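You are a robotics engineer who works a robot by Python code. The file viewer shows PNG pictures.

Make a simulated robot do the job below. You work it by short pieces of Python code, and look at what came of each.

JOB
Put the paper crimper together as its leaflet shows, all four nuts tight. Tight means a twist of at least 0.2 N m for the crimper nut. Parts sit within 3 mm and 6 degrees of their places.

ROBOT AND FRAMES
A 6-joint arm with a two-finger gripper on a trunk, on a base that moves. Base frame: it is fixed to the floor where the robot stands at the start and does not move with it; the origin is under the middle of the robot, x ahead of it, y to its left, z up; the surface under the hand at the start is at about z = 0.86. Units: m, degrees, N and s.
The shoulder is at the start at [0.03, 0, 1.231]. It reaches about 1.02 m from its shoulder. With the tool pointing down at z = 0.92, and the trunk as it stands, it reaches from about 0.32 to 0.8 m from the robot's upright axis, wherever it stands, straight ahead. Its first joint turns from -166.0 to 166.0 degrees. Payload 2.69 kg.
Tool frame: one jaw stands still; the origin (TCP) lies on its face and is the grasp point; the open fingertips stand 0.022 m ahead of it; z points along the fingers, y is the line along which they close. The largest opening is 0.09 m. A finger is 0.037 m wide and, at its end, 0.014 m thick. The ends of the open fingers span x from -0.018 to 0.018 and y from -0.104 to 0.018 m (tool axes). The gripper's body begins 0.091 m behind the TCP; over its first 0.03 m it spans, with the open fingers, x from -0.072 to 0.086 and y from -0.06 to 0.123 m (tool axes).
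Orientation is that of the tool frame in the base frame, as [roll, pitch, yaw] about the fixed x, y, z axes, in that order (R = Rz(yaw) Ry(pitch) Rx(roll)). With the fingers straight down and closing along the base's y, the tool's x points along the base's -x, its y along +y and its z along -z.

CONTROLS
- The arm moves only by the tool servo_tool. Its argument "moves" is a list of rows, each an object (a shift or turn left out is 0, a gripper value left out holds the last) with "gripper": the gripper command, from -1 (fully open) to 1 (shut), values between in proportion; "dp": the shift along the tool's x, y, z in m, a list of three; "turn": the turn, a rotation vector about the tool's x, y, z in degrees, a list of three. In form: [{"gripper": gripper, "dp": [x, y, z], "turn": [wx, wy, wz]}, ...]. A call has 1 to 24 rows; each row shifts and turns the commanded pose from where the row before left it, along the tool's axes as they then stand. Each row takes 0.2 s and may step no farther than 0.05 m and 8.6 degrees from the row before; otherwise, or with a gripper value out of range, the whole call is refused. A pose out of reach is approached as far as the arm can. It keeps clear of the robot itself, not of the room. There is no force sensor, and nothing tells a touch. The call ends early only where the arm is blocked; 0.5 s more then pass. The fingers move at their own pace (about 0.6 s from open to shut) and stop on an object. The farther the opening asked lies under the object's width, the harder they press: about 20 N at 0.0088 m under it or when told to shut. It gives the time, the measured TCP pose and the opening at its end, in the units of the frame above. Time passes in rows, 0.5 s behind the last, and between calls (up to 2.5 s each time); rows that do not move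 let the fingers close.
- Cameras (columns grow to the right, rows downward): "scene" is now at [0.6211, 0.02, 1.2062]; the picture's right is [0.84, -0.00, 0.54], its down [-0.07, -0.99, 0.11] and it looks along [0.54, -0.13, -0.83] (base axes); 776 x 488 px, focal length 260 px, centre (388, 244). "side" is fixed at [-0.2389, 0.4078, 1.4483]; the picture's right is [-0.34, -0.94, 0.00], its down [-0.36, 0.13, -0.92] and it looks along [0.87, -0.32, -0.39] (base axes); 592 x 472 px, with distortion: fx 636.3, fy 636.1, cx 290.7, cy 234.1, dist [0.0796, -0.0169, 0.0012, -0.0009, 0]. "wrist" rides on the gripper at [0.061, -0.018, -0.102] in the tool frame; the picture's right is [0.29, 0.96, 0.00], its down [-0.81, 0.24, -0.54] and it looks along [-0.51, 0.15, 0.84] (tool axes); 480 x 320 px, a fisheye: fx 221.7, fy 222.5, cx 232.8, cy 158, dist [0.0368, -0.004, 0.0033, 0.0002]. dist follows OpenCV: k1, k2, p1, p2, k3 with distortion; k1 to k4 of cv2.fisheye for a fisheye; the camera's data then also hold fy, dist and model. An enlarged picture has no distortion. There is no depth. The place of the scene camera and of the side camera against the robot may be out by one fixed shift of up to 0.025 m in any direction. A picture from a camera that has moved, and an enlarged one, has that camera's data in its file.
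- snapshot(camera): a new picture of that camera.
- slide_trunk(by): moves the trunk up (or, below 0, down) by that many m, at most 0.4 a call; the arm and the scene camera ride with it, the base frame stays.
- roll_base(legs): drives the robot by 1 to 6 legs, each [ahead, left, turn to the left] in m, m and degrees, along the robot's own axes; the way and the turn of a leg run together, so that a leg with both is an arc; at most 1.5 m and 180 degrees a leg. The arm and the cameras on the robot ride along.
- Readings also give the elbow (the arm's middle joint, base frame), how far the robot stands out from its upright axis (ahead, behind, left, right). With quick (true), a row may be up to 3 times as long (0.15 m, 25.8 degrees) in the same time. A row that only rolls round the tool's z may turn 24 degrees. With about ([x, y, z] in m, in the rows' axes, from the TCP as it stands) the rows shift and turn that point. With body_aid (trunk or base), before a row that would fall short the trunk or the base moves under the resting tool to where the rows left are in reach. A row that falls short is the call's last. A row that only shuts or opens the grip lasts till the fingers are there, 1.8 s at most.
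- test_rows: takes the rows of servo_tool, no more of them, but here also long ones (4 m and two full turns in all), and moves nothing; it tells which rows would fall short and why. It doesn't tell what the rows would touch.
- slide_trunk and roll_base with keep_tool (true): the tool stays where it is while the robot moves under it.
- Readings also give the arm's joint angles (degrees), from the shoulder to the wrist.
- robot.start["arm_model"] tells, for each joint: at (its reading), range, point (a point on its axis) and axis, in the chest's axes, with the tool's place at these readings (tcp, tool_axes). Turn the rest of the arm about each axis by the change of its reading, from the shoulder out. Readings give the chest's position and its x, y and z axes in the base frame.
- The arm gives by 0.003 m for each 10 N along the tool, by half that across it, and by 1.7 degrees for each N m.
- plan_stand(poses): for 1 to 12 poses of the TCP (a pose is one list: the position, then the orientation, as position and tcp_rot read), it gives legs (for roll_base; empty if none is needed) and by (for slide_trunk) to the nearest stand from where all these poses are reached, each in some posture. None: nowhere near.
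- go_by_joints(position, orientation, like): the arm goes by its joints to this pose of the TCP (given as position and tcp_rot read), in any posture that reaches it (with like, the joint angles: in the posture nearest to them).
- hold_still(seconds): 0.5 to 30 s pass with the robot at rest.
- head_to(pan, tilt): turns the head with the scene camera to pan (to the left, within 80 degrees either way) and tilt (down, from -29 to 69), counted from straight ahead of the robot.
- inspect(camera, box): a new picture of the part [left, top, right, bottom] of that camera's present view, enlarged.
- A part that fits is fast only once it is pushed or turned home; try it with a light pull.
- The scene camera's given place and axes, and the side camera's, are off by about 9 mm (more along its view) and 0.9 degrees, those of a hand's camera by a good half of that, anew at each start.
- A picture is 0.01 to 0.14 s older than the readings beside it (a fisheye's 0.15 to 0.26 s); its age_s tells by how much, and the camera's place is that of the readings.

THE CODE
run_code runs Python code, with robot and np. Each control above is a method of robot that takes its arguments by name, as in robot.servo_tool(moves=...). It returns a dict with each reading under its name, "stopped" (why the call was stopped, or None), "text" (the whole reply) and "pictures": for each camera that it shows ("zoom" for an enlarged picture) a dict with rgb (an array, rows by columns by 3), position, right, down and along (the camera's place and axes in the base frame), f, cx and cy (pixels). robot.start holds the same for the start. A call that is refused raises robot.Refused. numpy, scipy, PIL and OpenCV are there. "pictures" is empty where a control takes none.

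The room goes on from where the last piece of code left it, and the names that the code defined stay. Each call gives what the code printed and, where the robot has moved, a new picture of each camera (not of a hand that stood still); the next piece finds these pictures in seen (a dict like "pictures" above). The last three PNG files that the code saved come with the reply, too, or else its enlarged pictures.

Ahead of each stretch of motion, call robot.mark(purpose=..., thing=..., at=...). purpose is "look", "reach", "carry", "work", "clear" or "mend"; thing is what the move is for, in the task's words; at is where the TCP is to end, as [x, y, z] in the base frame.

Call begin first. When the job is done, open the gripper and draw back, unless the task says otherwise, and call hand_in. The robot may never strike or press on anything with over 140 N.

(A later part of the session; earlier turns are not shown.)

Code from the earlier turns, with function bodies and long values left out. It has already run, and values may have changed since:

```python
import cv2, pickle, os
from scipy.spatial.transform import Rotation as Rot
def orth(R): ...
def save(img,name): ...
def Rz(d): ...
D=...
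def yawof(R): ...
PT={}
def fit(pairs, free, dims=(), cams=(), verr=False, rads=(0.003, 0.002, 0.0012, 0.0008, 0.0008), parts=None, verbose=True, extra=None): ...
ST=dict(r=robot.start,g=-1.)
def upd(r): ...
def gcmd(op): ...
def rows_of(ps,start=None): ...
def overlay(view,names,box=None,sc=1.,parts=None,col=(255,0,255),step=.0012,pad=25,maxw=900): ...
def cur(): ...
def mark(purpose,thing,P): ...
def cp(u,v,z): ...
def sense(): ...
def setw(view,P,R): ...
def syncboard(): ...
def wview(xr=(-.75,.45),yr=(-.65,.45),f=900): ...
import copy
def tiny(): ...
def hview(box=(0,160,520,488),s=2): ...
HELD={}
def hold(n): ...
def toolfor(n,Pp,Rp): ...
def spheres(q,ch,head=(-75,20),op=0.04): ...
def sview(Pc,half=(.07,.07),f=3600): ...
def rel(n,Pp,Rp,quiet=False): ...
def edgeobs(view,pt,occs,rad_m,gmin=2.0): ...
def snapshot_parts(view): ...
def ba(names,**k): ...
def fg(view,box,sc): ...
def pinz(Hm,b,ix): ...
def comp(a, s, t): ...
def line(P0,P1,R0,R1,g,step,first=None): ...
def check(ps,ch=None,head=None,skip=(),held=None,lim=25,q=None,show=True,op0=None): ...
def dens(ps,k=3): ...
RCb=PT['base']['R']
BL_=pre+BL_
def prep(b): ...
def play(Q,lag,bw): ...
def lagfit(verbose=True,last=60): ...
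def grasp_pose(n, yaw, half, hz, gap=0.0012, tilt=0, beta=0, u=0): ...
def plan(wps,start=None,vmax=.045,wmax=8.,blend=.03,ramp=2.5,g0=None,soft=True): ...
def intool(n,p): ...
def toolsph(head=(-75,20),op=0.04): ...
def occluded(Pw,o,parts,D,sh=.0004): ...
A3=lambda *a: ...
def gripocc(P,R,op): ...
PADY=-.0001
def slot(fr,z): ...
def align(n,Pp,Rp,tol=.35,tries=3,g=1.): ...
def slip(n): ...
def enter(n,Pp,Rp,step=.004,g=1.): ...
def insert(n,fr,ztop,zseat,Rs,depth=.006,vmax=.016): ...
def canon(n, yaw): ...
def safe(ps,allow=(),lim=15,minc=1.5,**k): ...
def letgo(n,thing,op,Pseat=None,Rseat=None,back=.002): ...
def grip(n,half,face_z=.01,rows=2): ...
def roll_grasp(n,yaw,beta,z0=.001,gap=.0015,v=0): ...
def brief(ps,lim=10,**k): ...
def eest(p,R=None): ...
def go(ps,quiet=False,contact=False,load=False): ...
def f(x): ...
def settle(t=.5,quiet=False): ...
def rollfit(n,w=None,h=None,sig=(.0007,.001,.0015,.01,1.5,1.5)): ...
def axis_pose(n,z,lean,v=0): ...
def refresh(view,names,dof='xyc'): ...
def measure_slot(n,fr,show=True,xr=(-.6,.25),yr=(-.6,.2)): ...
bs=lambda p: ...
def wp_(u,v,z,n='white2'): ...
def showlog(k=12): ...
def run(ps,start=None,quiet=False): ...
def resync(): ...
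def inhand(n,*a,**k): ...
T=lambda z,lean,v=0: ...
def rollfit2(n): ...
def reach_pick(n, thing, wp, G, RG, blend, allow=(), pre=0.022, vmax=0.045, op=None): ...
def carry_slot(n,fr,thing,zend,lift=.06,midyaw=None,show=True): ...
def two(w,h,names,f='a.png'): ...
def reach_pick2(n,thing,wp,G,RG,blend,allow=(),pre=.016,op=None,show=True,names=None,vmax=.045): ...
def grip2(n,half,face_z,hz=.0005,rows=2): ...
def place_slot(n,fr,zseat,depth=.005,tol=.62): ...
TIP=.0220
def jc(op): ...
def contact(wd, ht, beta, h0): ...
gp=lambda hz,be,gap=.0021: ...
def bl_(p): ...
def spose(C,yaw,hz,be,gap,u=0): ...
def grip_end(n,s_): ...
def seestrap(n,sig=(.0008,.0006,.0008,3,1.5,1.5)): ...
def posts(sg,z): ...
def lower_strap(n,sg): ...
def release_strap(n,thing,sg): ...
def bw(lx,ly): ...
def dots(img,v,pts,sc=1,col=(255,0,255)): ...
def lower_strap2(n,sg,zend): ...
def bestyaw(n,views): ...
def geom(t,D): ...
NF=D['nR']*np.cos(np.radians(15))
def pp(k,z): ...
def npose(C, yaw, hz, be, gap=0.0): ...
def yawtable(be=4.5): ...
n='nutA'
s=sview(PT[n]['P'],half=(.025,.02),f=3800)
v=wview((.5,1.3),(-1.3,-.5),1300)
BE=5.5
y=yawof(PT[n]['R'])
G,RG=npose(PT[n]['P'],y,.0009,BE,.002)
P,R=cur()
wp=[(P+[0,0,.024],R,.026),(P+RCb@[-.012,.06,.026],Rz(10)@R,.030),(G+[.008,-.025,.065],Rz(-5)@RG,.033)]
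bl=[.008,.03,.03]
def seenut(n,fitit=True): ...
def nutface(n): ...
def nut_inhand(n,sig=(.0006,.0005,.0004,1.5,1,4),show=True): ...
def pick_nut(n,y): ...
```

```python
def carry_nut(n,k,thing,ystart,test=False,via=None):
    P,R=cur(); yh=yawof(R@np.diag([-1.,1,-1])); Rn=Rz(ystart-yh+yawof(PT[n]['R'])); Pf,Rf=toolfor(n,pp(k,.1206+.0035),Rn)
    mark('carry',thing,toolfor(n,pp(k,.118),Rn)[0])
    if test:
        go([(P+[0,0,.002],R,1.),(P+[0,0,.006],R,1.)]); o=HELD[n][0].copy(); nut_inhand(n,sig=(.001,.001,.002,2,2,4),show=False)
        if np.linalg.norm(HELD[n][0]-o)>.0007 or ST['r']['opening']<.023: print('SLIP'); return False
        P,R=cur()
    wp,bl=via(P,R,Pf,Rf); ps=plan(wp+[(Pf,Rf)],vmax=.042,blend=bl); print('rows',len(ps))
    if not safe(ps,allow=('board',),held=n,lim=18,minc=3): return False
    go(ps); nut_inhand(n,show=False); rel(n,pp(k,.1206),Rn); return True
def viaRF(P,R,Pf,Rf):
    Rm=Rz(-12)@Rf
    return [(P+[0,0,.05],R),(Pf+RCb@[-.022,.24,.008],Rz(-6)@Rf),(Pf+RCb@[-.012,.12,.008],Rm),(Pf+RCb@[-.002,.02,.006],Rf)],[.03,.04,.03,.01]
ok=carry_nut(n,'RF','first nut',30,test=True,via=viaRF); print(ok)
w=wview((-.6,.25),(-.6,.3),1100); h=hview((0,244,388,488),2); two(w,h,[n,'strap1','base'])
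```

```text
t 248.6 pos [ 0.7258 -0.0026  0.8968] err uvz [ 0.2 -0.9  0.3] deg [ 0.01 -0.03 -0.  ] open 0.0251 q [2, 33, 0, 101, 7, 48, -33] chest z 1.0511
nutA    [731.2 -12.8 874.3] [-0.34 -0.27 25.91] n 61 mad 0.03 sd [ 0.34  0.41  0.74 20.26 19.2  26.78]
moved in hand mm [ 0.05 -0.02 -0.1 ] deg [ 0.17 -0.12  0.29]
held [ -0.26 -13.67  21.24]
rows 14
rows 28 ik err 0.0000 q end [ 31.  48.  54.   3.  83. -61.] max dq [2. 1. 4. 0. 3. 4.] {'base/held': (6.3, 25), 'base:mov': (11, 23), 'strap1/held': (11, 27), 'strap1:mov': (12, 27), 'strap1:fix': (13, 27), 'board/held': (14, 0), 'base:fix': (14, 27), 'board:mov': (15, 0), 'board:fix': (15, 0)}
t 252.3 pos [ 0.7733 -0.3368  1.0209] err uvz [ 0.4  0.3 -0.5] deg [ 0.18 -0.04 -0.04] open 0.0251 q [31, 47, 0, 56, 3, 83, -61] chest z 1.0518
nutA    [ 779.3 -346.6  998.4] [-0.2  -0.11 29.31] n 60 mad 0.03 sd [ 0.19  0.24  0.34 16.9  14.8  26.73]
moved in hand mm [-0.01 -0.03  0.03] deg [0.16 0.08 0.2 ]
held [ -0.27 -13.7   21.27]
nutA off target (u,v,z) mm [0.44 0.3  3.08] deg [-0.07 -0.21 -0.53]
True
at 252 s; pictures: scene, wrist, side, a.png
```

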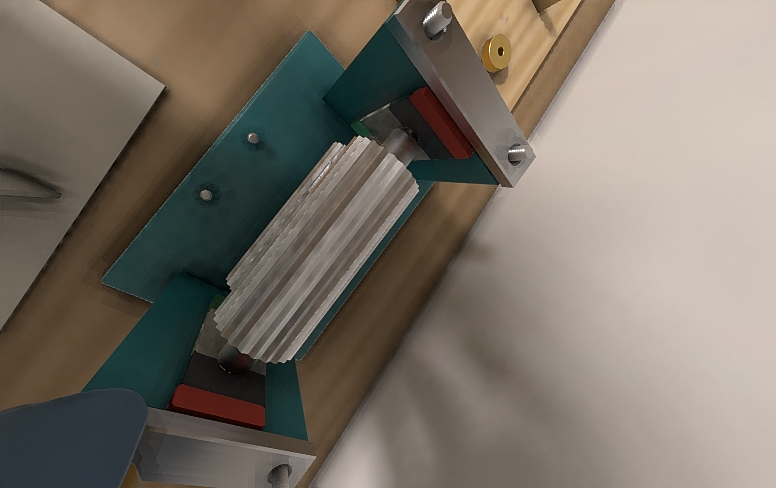

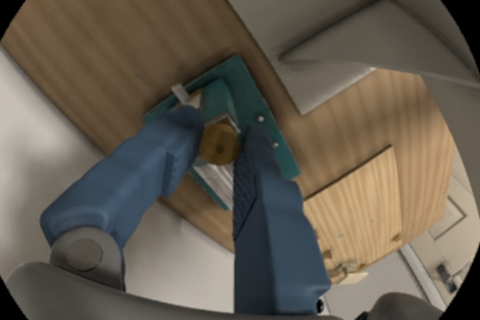

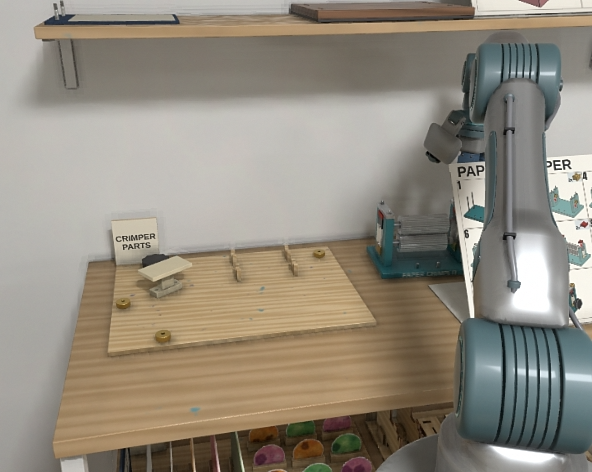

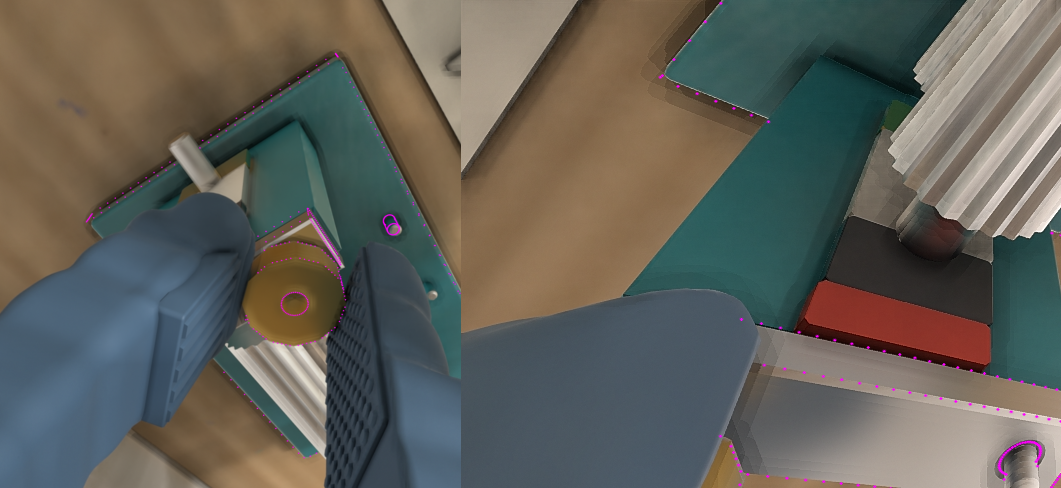

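```python
def seat_nut(n,k,zs=(.1188,.1170,.1152,.1136),lag=1.2):
    Rn=Rz(yawof(PT[n]['R']))
    for i,z in enumerate(zs):
        P,R=cur(); Pf,Rf=toolfor(n,pp(k,z),Rn); r=go(line(P,Pf,R,Rf,1.,.003),quiet=True,contact=True,load=(i>0)); d,a=rel(n,pp(k,z),Rn); print('foot z',bs(PT[n]['P'])[2],'open',r['opening'])
        if d[2]>lag: break
    return bs(PT[n]['P'])[2]
k='RF'; seat_nut(n,k); nut_inhand(n,sig=(.0006,.0005,.001,2,2,4))
```

```text
nutA off target (u,v,z) mm [ 0.31  0.03 -0.58] deg [-0.04 -0.14 -0.  ]
foot z 118.22 open 0.0251
nutA off target (u,v,z) mm [-0.03  0.01  0.74] deg [ 0.02 -0.17  0.01]
foot z 117.74 open 0.0251
nutA off target (u,v,z) mm [0.   0.02 2.53] deg [-0.03 -0.27  0.02]
foot z 117.73 open 0.0251
nutA    [ 778.8 -346.8  992. ] [-0.4  -0.1  29.27] n 58 mad 0.05 sd [ 0.26  0.33  0.57 19.94 19.31 26.95]
moved in hand mm [ 0.09 -0.04  0.41] deg [0.2  0.07 0.06]
held [ -0.18 -13.74  21.68]
at 254 s; pictures: scene, wrist, side, a.png
```

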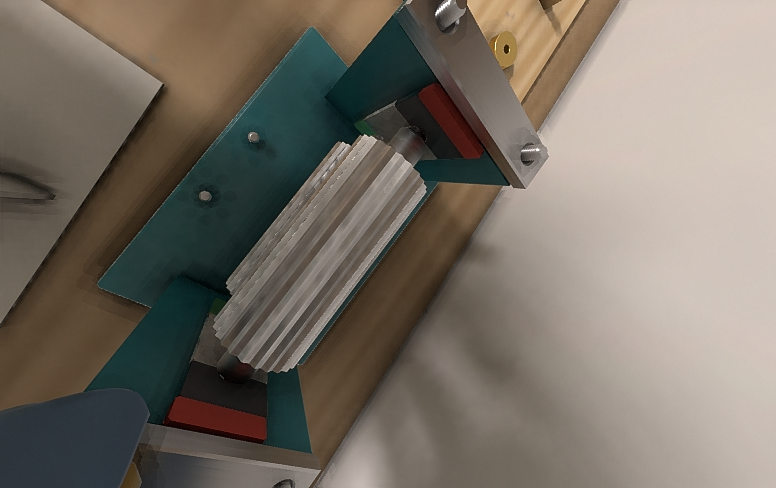

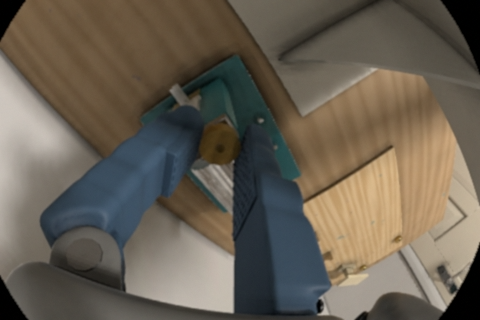

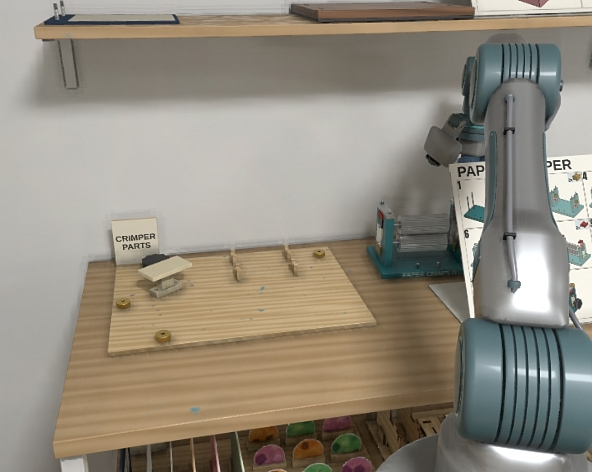

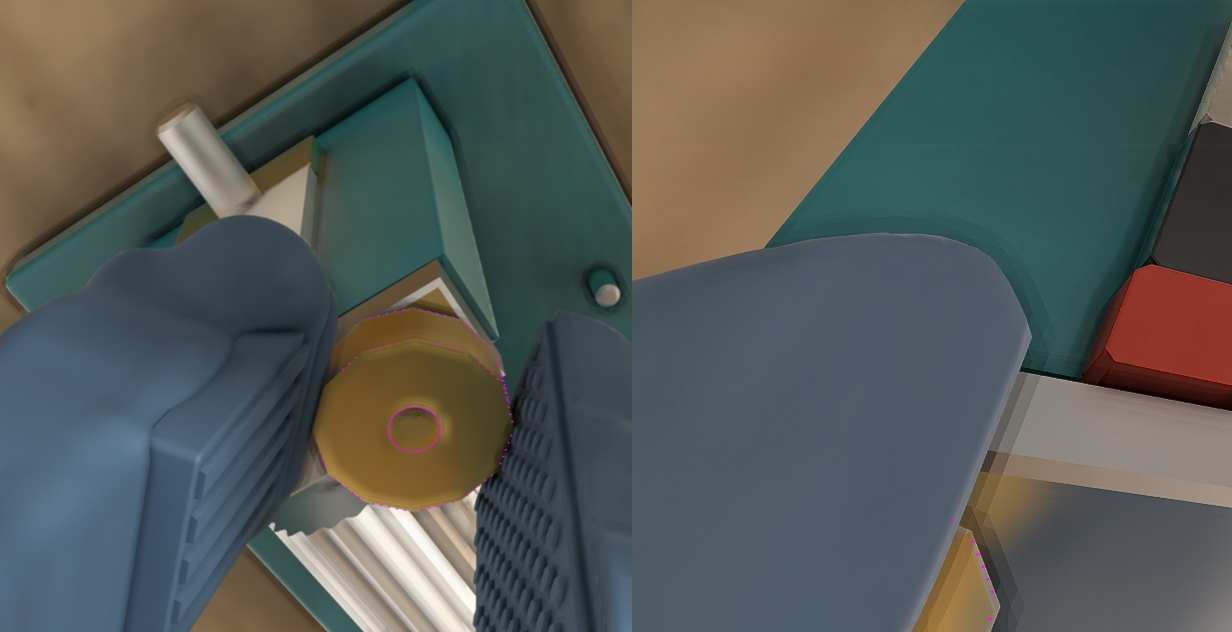

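```python
HELD[n]=(HELD[n][0]*[1,1,0]+[0,0,.0213],HELD[n][1]); P,R=cur(); PT[n]['P']=P+R@HELD[n][0]
def run(ps,start=None,quiet=False):
    s0=ST['cmd']; rows=rows_of(ps,s0); r=None; kw=dict(quick=True) if ST.get('quick') else {}
    for i in range(0,len(rows),24):
        r=upd(robot.servo_tool(moves=rows[i:i+24],**kw))
        if r['stopped']: print('STOPPED',r['stopped']); break
    ST['g']=ps[-1][2]; P,R=sense(); ST['cmd']=(np.array(ps[-1][0]),orth(ps[-1][1]))
    BL_.append(dict(cs=[s0,ST['cmd']],P=P,R=R,stopped=r['stopped']))
    for n in HELD: PT[n]['P']=P+R@HELD[n][0]; PT[n]['R']=R@HELD[n][1]
    if r['stopped']: resync()
    return r
def hyaw(R=None):
    R=cur()[1] if R is None else R; y=np.degrees(np.arctan2(-R[1,0],-R[0,0])); j=-ST['r']['joint angles'][6]-ST['r']['joint angles'][0]; return y+360*round((j-y)/360)
def prof(total,step,ramp=1.6):
    m=1
    while True:
        kk=np.arange(m)+1; v=np.minimum(1,np.minimum(kk/ramp,(m+1-kk)/ramp))
        if v.sum()*step>=abs(total): return np.cumsum(v)/v.sum()
        m+=1
def turn_held(n,k,dy,z0,z1,step=8.3,chk=True):
    y0=yawof(PT[n]['R']); ps=[(*toolfor(n,pp(k,z0+(z1-z0)*t),Rz(y0+dy*t)),1.) for t in prof(dy,step)]
    if chk and not safe(ps,allow=('base/held','strap1','strap2'),held=n,lim=12,minc=5): return None
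    r=go(ps,quiet=True,contact=True,load=True); d,a=rel(n,pp(k,z1),Rz(y0+dy)); print('t',r['t'],'hand yaw %.1f'%hyaw(),'foot z',bs(PT[n]['P'])[2],'open',r['opening']); return r
mark('work','first nut',toolfor(n,pp(k,.116),Rz(yawof(PT[n]['R'])-210))[0])
r=turn_held(n,k,-90,.1162,.1160); nut_inhand(n,sig=(.0006,.0005,.0006,2,2,6))
```

```text
rows 24 ik err 0.0000 q end [31. 44. 63.  6. 71. 27.] max dq [0. 0. 0. 0. 1. 4.] {'strap1/held': (3.2, 21), 'strap1:mov': (4.4, 1), 'strap1:fix': (4.4, 23), 'base/held': (6.0, 0), 'base:mov': (9.2, 17), 'base:fix': (11, 23)}
nutA off target (u,v,z) mm [0.33 0.11 1.35] deg [0.14 0.31 0.07]
t 256.8 hand yaw -60.0 foot z 117.35 open 0.0251
nutA    [ 779.2 -346.7  992. ] [ -0.04   0.1  -60.83] n 71 mad 0.03 sd [ 0.2   0.16  0.18 18.07 19.35 27.29]
moved in hand mm [0.04 0.05 0.08] deg [-0.09 -0.23  0.14]
held [ -0.14 -13.69  21.38]
at 257 s; pictures: scene, wrist, side, a.png
```

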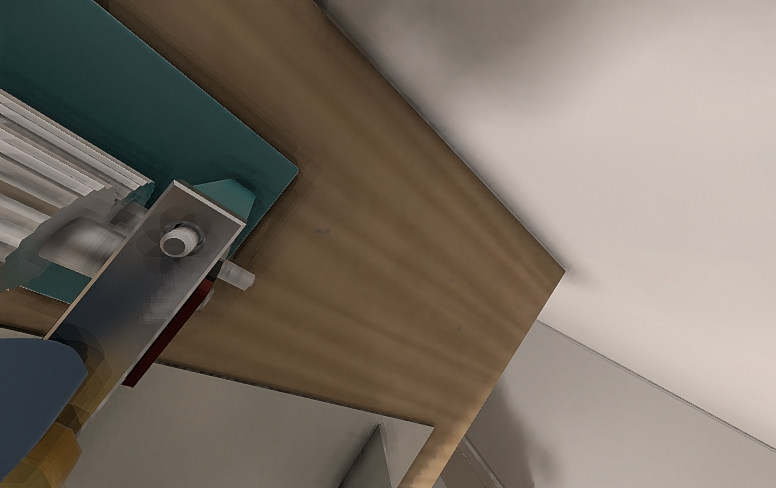

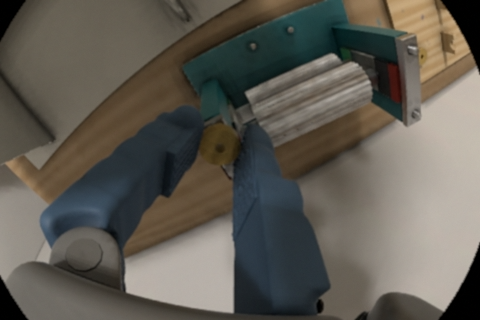

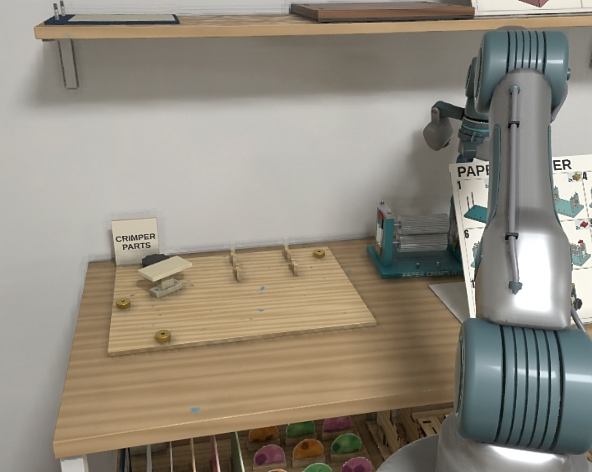

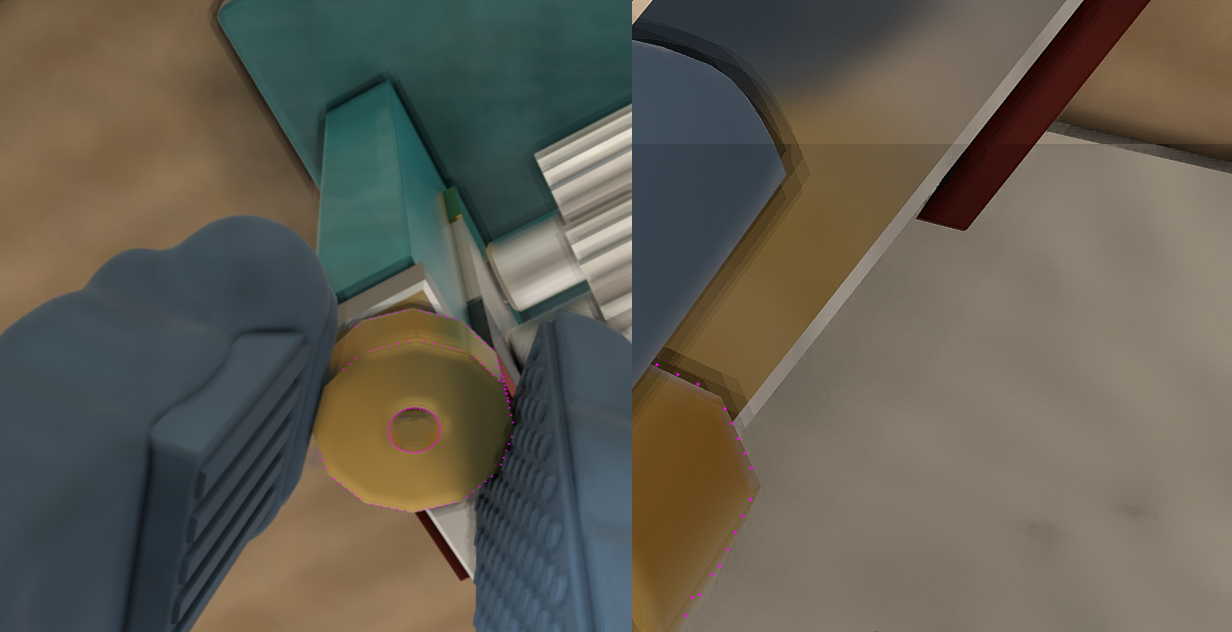

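```python
r=turn_held(n,k,-120,.1160,.1156); nut_inhand(n,sig=(.0006,.0005,.0006,2,2,6)); print(bs(PT[n]['P']))
def basecheck(box=(0,0,776,488),s=1.5,fix=False):
    h=hview(box,s); b0=copy.deepcopy(PT['base']); fit([(h,['base'])],{'base':'xyc'},rads=(.002,.0012,.0008),verbose=0)
    print('base moved',(RCb.T@(PT['base']['P']-b0['P'])*1000).round(2),round(yawof(PT['base']['R']@b0['R'].T),2)); PT['base']=b0; return h
h=basecheck(); save(overlay(h,['base','frA','frB'],sc=.7),'b.png')
```

```text
rows 32 ik err 0.0000 q end [ 29.  44.  62.  -6.  71. 153.] max dq [0. 0. 0. 0. 1. 4.] {'strap1/held': (2.8, 30), 'strap1:fix': (4.2, 27), 'strap1:mov': (5.4, 20), 'base/held': (5.9, 0), 'base:mov': (9.2, 31), 'frB/held': (11, 30), 'base:fix': (11, 31)}
nutA off target (u,v,z) mm [ 0.59 -0.4   1.32] deg [ 0.43 -0.28  0.09]
t 260.3 hand yaw -179.9 foot z 116.92 open 0.0251
nutA    [ 779.3 -347.3  991.6] [ -0.37   0.49 179.19] n 60 mad 0.02 sd [ 0.29  0.21  0.45 19.28 19.5  28.  ]
moved in hand mm [-0.    0.03  0.01] deg [0.01 0.12 0.08]
held [ -0.14 -13.66  21.4 ]
[-28.41 -80.38 116.91]
base moved [-0.07 -0.67  0.  ] -0.09
at 260 s; pictures: scene, wrist, side, a.png, b.png
```

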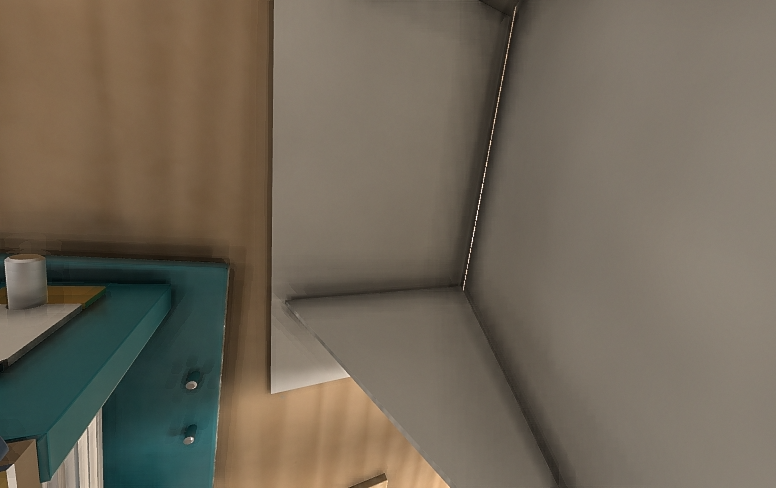

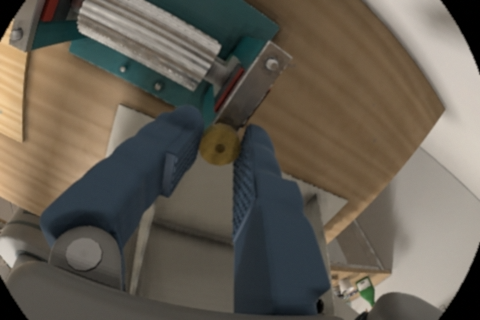

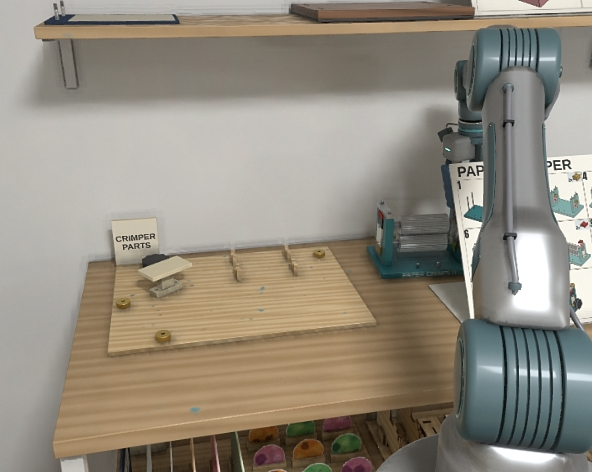

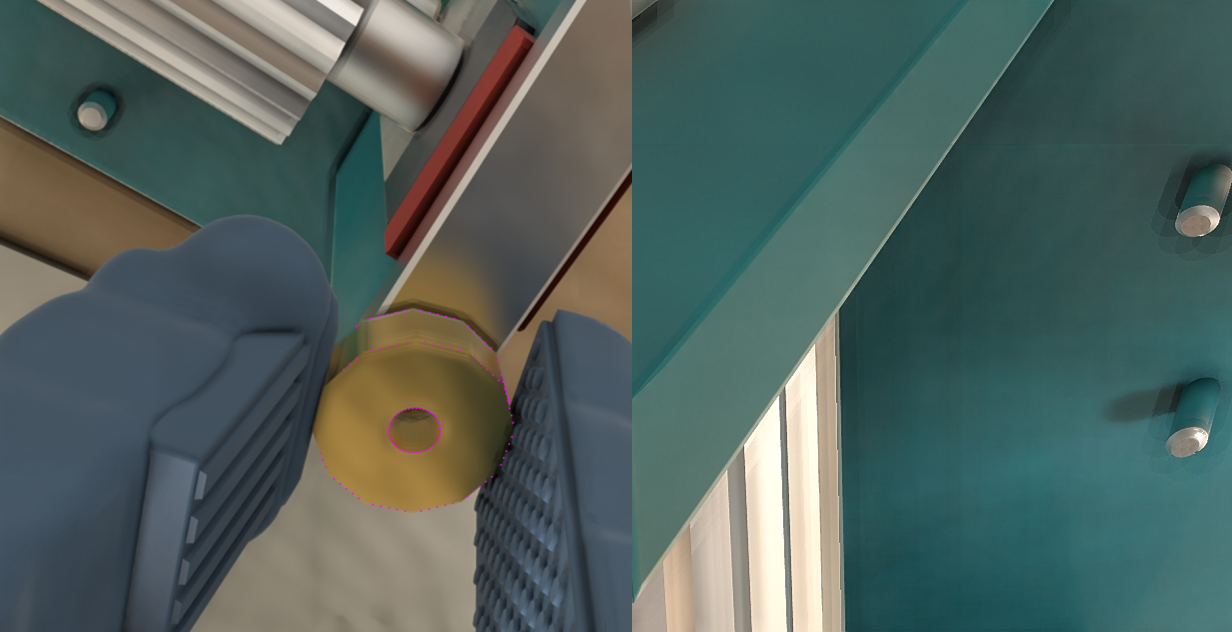

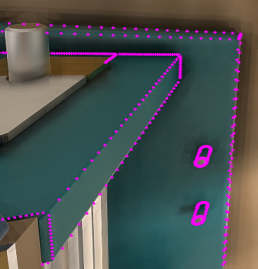

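```python
SH1=hview((0,230,130,340),6); save(SH1['rgb'],'b.png')
HZ=.0012
def regrip(n,k,ystart,step=15.,gap=.003,hz=None):
    hz=HZ if hz is None else hz
    P,R=cur(); y0=hyaw(); z=bs(PT[n]['P'])[2]/1000; C=pp(k,z); yn=yawof(PT[n]['R'])
    y1=yn+30*round((ystart-yn)/30); g=gcmd(.034); HELD.pop(n,None); PT[n]['P']=C.copy()
    Pa,Ra=npose(C,y0,hz,BE,gap*.8)
    ps=[(P+[0,0,-.0003],R,g),(Pa,Ra,g)]
    ts=prof(y1-y0,step,ramp=2.); ps+=[(*npose(C,y0+(y1-y0)*t,hz,BE,gap),g) for t in ts[:-1]]+[(*npose(C,y1,hz,BE,gap*.6),g)]
    Pg,Rg=npose(C,y1,hz,BE,.0002); ps+=[(Pg,Rg,g),(Pg,Rg,1.),(Pg,Rg,1.)]
    if not safe(ps[1:-3],allow=(n,'strap1','strap2'),lim=9,minc=5): return None
    mark('work',THING,Pg); ST['quick']=step>8.5
    try: r=go(ps,quiet=True,contact=True)
    finally: ST['quick']=False
    P,R=cur(); hold(n); print('t',r['t'],'yaw %.1f'%hyaw(),'open',r['opening'],'err',(RCb.T@(P-Pg)*1000).round(2)); return r
THING='first nut'
r=regrip(n,k,30); nut_inhand(n,sig=(.0005,.0005,.0004,1,1,8)); print(bs(PT[n]['P']))
```

```text
rows 32 ik err 0.0000 q end [ 30.  47.  56.   3.  82. -60.] max dq [0. 0. 1. 1. 1. 8.] {'nutA:mov': (-8.1, 0), 'nutA:fix': (1.0, 0), 'base:mov': (3.7, 0), 'strap1:fix': (5.7, 5), 'strap1:mov': (5.7, 31)}
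UNSAFE {'base:mov': (3.7, 0)}
Traceback (most recent call last):
  File "code200", line 17, in <module>
    r=regrip(n,k,30); nut_inhand(n,sig=(.0005,.0005,.0004,1,1,8)); print(bs(PT[n]['P']))
                      ~~~~~~~~~~^^^^^^^^^^^^^^^^^^^^^^^^^^^^^^^^^
  File "code195", line 4, in nut_inhand
    w,h=seenut(n); inhand(n,[w,h],sig=sig,rads=(.0012,.0008,.0006,.0005)); print('held',(HELD[n][0]*1000).round(2))
                   ~~~~~~^^^^^^^^^^^^^^^^^^^^^^^^^^^^^^^^^^^^^^^^^^^^^^^^
  File "code113", line 17, in inhand
    _inhand(n,*a,**k); HELD[n]=(HELD[n][0],orth(HELD[n][1])); PT[n]['R']=orth(PT[n]['R']); return HELD[n]
    ~~~~~~~^^^^^^^^^^
  File "code73", line 21, in inhand
    P,R=cur(); PT[n]['P']=P0=P+R@HELD[n][0]; PT[n]['R']=R0=R@HELD[n][1]; sg=np.r_[sig[:3],np.radians(sig[3:])]
                                 ~~~~^^^
KeyError: 'nutA'
at 260 s; pictures: b.png
```

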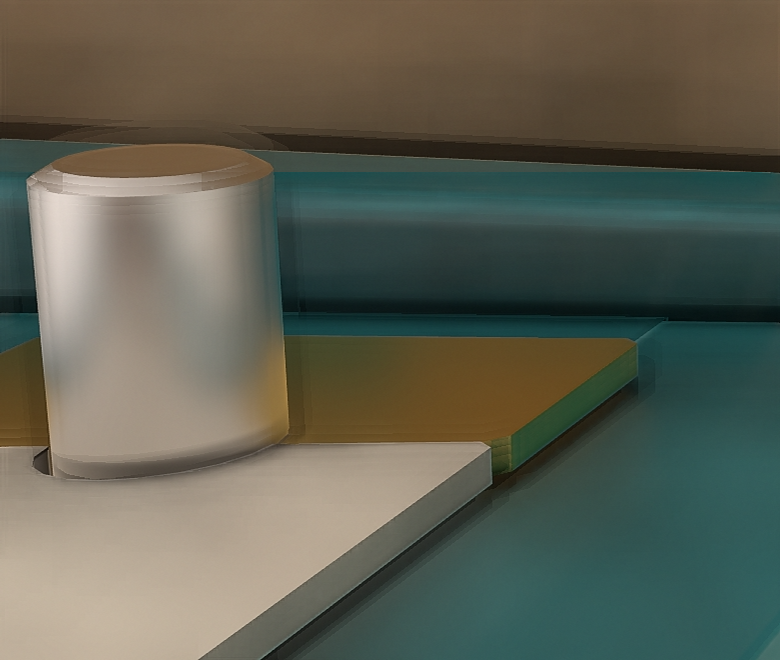

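```python
def safe2(ps,allow=(),lim=9,minc=5,**kw):
    check(ps,lim=lim,**kw); bad={a:b for a,b in ST['worst'].items() if b[0]<minc and not any(a.startswith(x) for x in allow)}
    if bad or ST['ikerr']>1e-3: print('UNSAFE',bad); return False
    return True
def regrip(n,k,ystart,step=15.,gap=.003,hz=None):
    hz=HZ if hz is None else hz
    P,R=cur(); y0=hyaw(); z=bs(PT[n]['P'])[2]/1000; C=pp(k,z); yn=yawof(PT[n]['R'])
    y1=yn+30*round((ystart-yn)/30); g=gcmd(.034); keep=HELD.pop(n,None); PT[n]['P']=C.copy()
    Pa,Ra=npose(C,y0,hz,BE,gap*.8)
    ps=[(P+[0,0,-.0003],R,g),(Pa,Ra,g)]
    ts=prof(y1-y0,step,ramp=2.); ps+=[(*npose(C,y0+(y1-y0)*t,hz,BE,gap),g) for t in ts[:-1]]+[(*npose(C,y1,hz,BE,gap*.6),g)]
    Pg,Rg=npose(C,y1,hz,BE,.0002); ps+=[(Pg,Rg,g),(Pg,Rg,1.),(Pg,Rg,1.)]
    if not safe2(ps[1:-3],allow=(n,'strap1','strap2'),lim=9,minc=4):
        if keep: HELD[n]=keep
        return None
    mark('work',THING,Pg); ST['quick']=step>8.5
    try: r=go(ps,quiet=True,contact=True)
    finally: ST['quick']=False
    P,R=cur(); hold(n); print('t',r['t'],'yaw %.1f'%hyaw(),'open',r['opening'],'err',(RCb.T@(P-Pg)*1000).round(2)); return r
r=regrip(n,k,30); nut_inhand(n,sig=(.0005,.0005,.0004,1,1,8)); print(bs(PT[n]['P']))
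```

```text
rows 16 ik err 0.0000 q end [ 30.  47.  56.   3.  82. -60.] max dq [ 0.  0.  1.  2.  2. 16.] {'nutA:fix': (1.4, 15), 'nutA:mov': (3.7, 6), 'strap1:fix': (5.7, 2), 'strap1:mov': (5.7, 15)}
t 264.5 yaw 29.2 open 0.0241 err [ 0.81 -0.11 -0.87]
nutA    [ 778.8 -346.8  991.6] [ -0.26   0.51 179.5 ] n 54 mad 0.04 sd [ 0.19  0.23  0.34 14.29 14.04 28.64]
moved in hand mm [ 0.02 -0.02  0.04] deg [ 0.11  0.06 -0.3 ]
held [  0.45 -13.24  21.08]
[-29.01 -79.98 116.87]
at 265 s; pictures: scene, wrist, side, a.png
```

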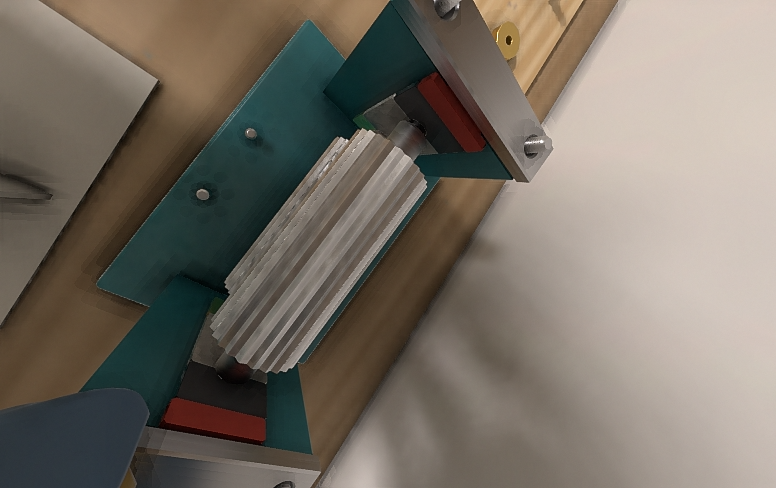

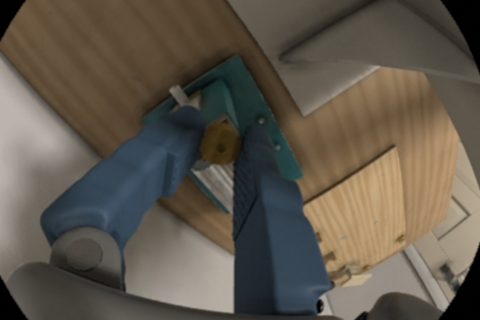

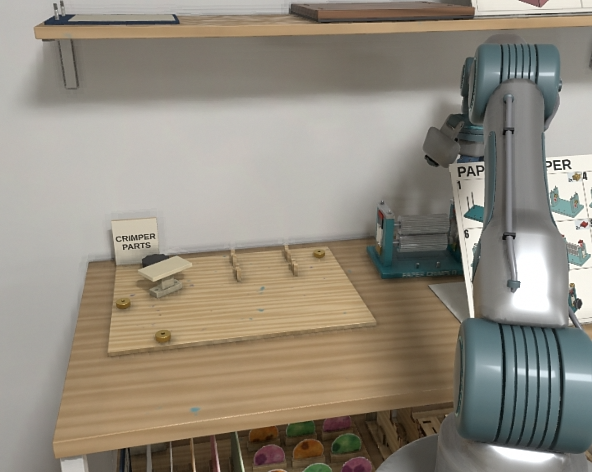

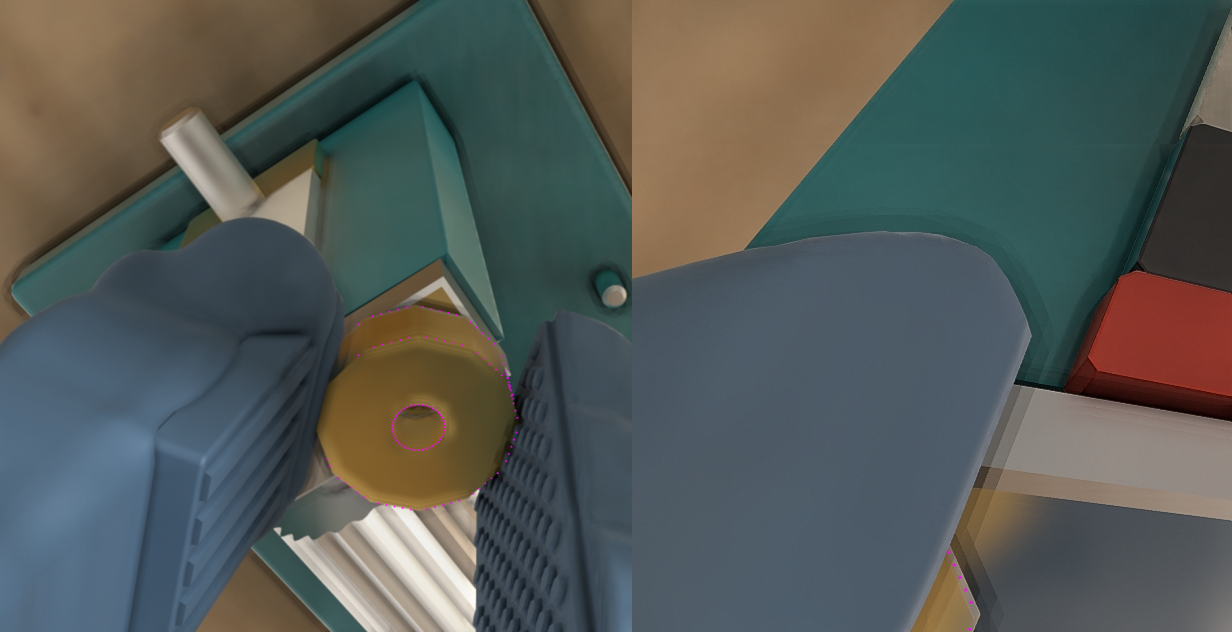

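```python
PITCH=.0014
def stroke(n,k,dy,step=13.,pre=.0005,floor=.1126):
    z0=bs(PT[n]['P'])[2]/1000; y0=yawof(PT[n]['R']); z1=max(z0+PITCH*dy/360,floor); o=HELD[n]
    ps=[(*toolfor(n,pp(k,z0+(z1-z0)*t-pre),Rz(y0+dy*t)),1.) for t in prof(dy,step,ramp=2.)]
    if not safe2(ps,allow=('base/held','strap1','strap2','frA/held','frB/held'),held=n,lim=4,minc=4,show=False): return None
    mark('work',THING,ps[-1][0]); ST['quick']=step>8.5
    try: r=go(ps,quiet=True,contact=True,load=True)
    finally: ST['quick']=False
    w,h=seenut(n); inhand(n,[w,h],sig=(.0005,.0005,.0003,1,1,10),rads=(.0012,.0008,.0006,.0005),verbose=0); ST['w']=w
    print('t',r['t'],'hand yaw %.1f'%hyaw(),'nut',bs(PT[n]['P']),'sank %.2f'%(z0*1000-bs(PT[n]['P'])[2]),'open',r['opening'],'slip %.1f'%np.degrees(Rot.from_matrix(o[1].T@HELD[n][1]).as_rotvec()[2])); return r
r=stroke(n,k,-210); save(overlay(ST['w'],[n],box=(300,300,900,900)),'a.png')
```

```text
moved in hand mm [-0.29  0.39 -0.1 ] deg [ 0.13  0.14 -1.54]
t 268.6 hand yaw -181.2 nut [-28.35 -80.38 116.45] sank 0.42 open 0.023 slip 1.6
at 269 s; pictures: scene, wrist, side, a.png
```

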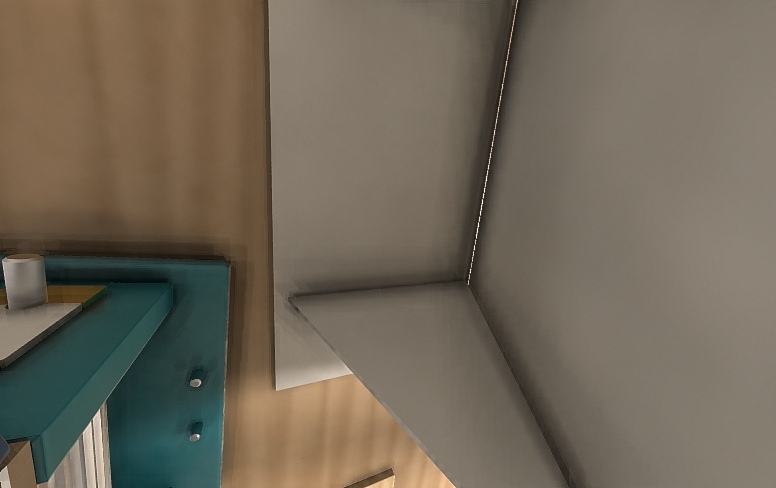

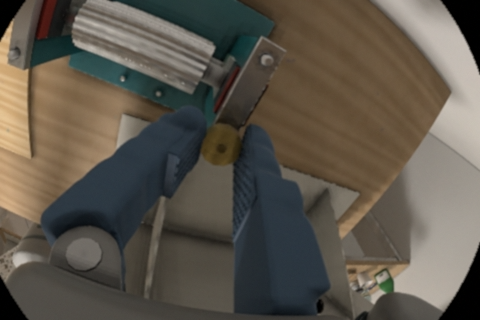

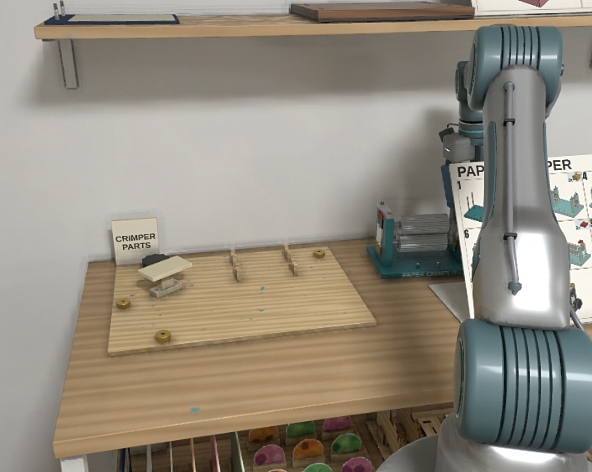

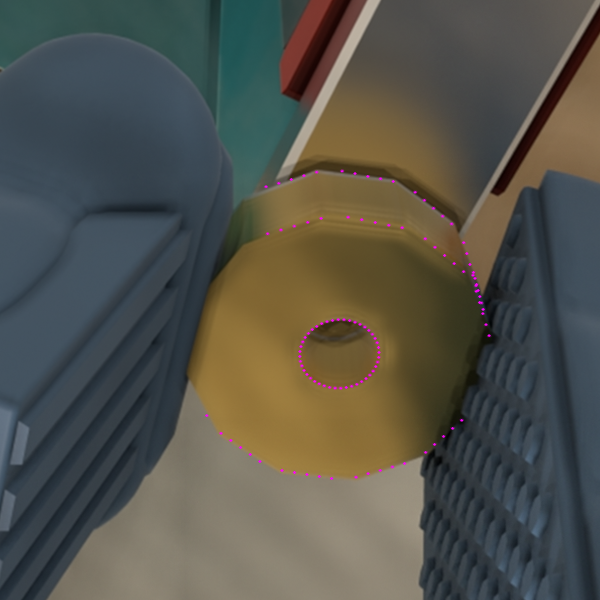

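```python
PITCH=.0011
def cycle(n,k,ystart,yend,**kw):
    r=regrip(n,k,ystart)
    if r is None or r['stopped']: return None
    w,h=seenut(n); inhand(n,[w,h],sig=(.0005,.0005,.0004,1,1,8),rads=(.0012,.0008,.0006,.0005),verbose=0); print('  gripped nut',bs(PT[n]['P']),(HELD[n][0]*1000).round(2))
    return stroke(n,k,yend-hyaw(),**kw)
r=cycle(n,k,25,-190)
if r: r=cycle(n,k,24,-176)
save(overlay(ST['w'],[n],box=(300,300,900,900)),'a.png')
```

```text
rows 17 ik err 0.0000 q end [ 31.  47.  57.   3.  81. -62.] max dq [ 0.  0.  1.  1.  2. 15.] {'nutA:fix': (1.4, 16), 'nutA:mov': (3.7, 8), 'strap1:mov': (5.0, 16), 'strap1:fix': (5.3, 10)}
t 273.4 yaw 30.6 open 0.0243 err [ 0.25 -0.32 -0.53]
moved in hand mm [ 0.11 -0.04  0.09] deg [ 0.11  0.   -1.05]
  gripped nut [-29.06 -80.05 116.36] [ -0.05 -13.52  21.43]
moved in hand mm [-0.03  0.09 -0.02] deg [ 0.18 -0.06 -0.75]
t 277.6 hand yaw -190.3 nut [-28.55 -80.51 115.65] sank 0.71 open 0.0243 slip 0.7
rows 17 ik err 0.0000 q end [ 31.  47.  57.   3.  81. -53.] max dq [ 0.  0.  1.  1.  2. 15.] {'nutA:fix': (1.5, 16), 'nutA:mov': (3.8, 15), 'strap1:fix': (4.5, 10), 'strap1:mov': (6.2, 16)}
t 282.0 yaw 21.7 open 0.0248 err [-1.18 -0.92 -0.24]
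moved in hand mm [0.01 0.14 0.12] deg [ 0.22 -0.07 -0.49]
  gripped nut [-29.1  -79.84 115.54] [ -1.42 -13.62  21.76]
moved in hand mm [ 0.03  0.08 -0.  ] deg [ 0.12 -0.01 -0.48]
t 285.8 hand yaw -176.0 nut [-28.6  -80.43 115.01] sank 0.53 open 0.0248 slip 0.5
at 286 s; pictures: scene, wrist, side, a.png
```

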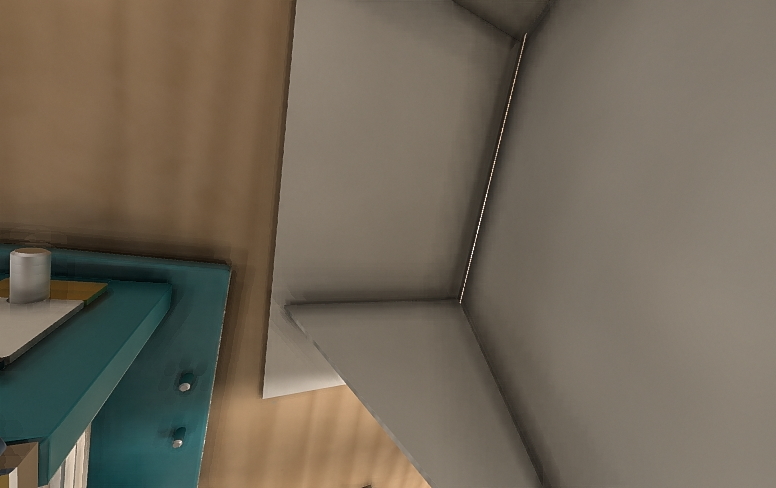

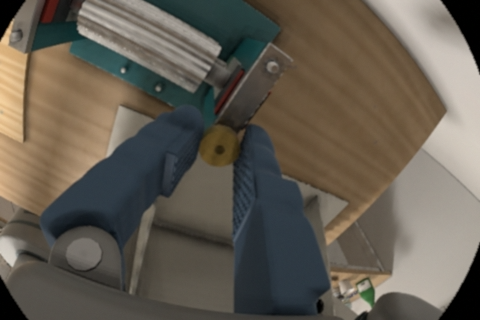

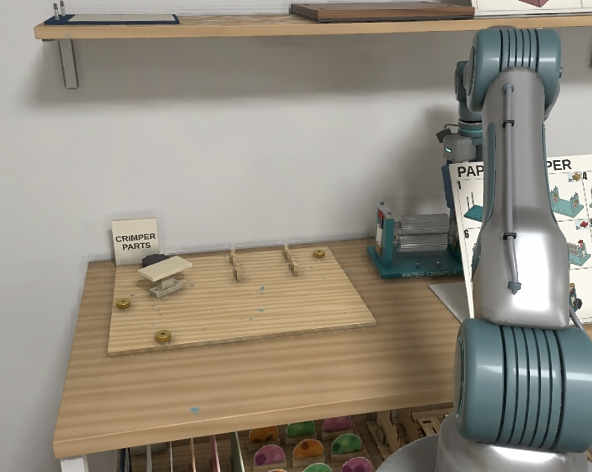

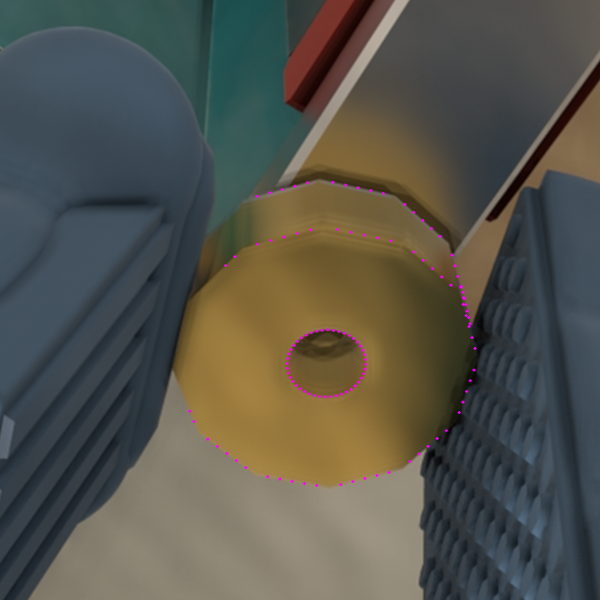

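```python
r=cycle(n,k,30,-188)
if r: r=cycle(n,k,26,-80)
save(overlay(ST['w'],[n],box=(300,300,900,900)),'a.png')
```

```text
rows 17 ik err 0.0000 q end [ 30.  47.  57.   2.  81. -66.] max dq [ 0.  0.  1.  1.  2. 15.] {'nutA:fix': (1.4, 16), 'strap1:mov': (3.0, 16), 'strap1:fix': (3.8, 2), 'nutA:mov': (3.8, 3)}
t 290.7 yaw 35.1 open 0.0237 err [-0.13 -0.96 -0.12]
moved in hand mm [0.13 0.07 0.06] deg [ 0.13 -0.03 -0.4 ]
  gripped nut [-29.15 -80.   114.96] [ -0.67 -13.26  21.86]
moved in hand mm [-0.21  0.43 -0.09] deg [ 0.16  0.08 -1.  ]
t 294.9 hand yaw -187.9 nut [-28.65 -80.46 114.41] sank 0.55 open 0.023 slip 1.0
rows 17 ik err 0.0000 q end [ 31.  47.  57.   3.  81. -54.] max dq [ 0.  0.  1.  1.  2. 15.] {'nutA:fix': (1.4, 16), 'strap1:fix': (3.2, 3), 'nutA:mov': (3.8, 14), 'strap1:mov': (4.8, 16)}
t 299.3 yaw 23.2 open 0.0248 err [-0.65 -0.66 -0.06]
moved in hand mm [0.02 0.27 0.01] deg [ 0.2  -0.09 -2.02]
  gripped nut [-29.18 -79.75 114.43] [ -0.79 -13.49  21.82]
moved in hand mm [-0.02 -0.   -0.14] deg [ 0.01 -0.21 -1.19]
t 301.5 hand yaw -79.7 nut [-28.61 -79.92 114.17] sank 0.26 open 0.0244 slip 1.2
at 301 s; pictures: scene, wrist, side, a.png
```

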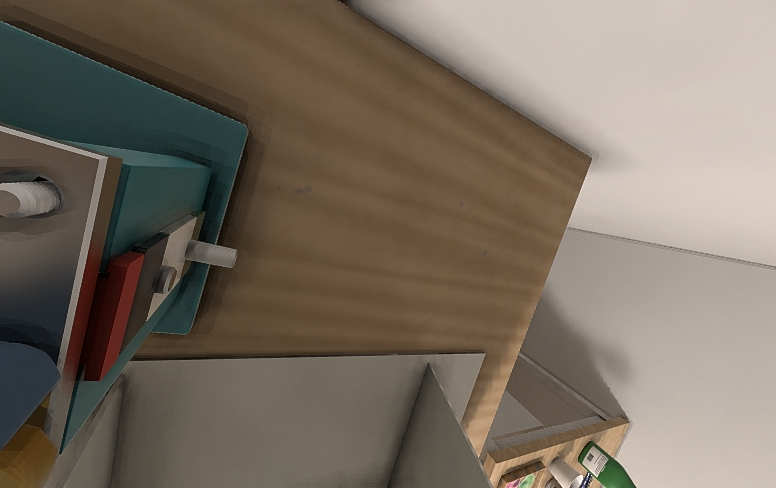

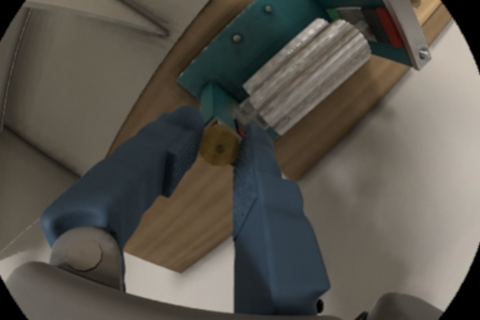

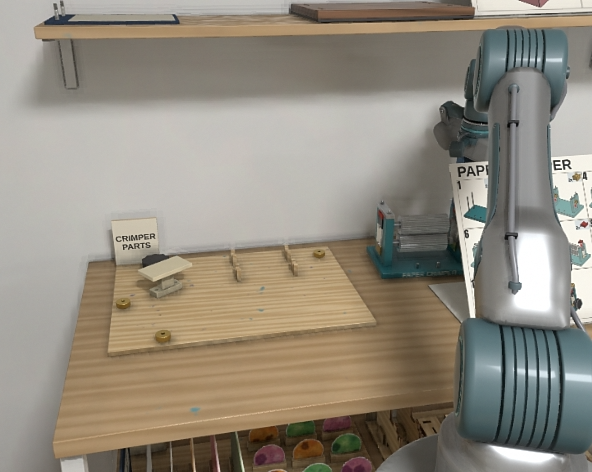

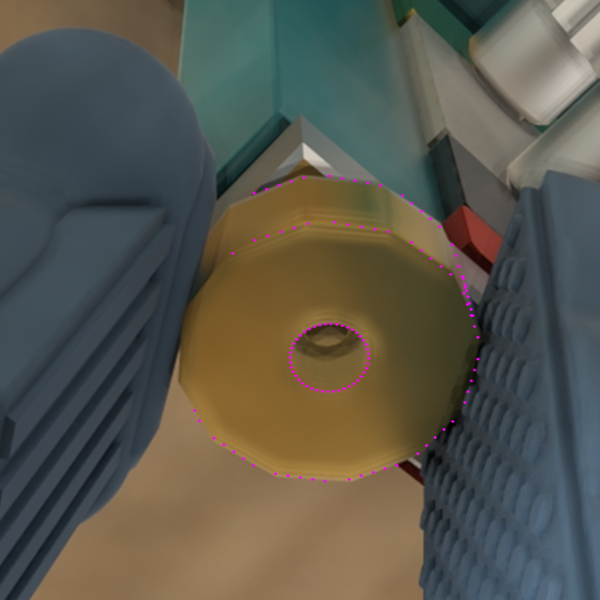

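```python
SH2=hview((60,100,300,400),4)
r=stroke(n,k,-105)
save(overlay(ST['w'],[n],box=(300,300,900,900)),'a.png'); save(overlay(SH2,['rollA','rollB','frB','strap1'],box=(0,0,960,1200),sc=.7),'b.png')
```

```text
moved in hand mm [ 0.05  0.02 -0.01] deg [ 0.04  0.   -1.59]
t 303.8 hand yaw -184.8 nut [-28.53 -80.49 113.98] sank 0.19 open 0.0244 slip 1.6
at 304 s; pictures: scene, wrist, side, a.png, b.png
```

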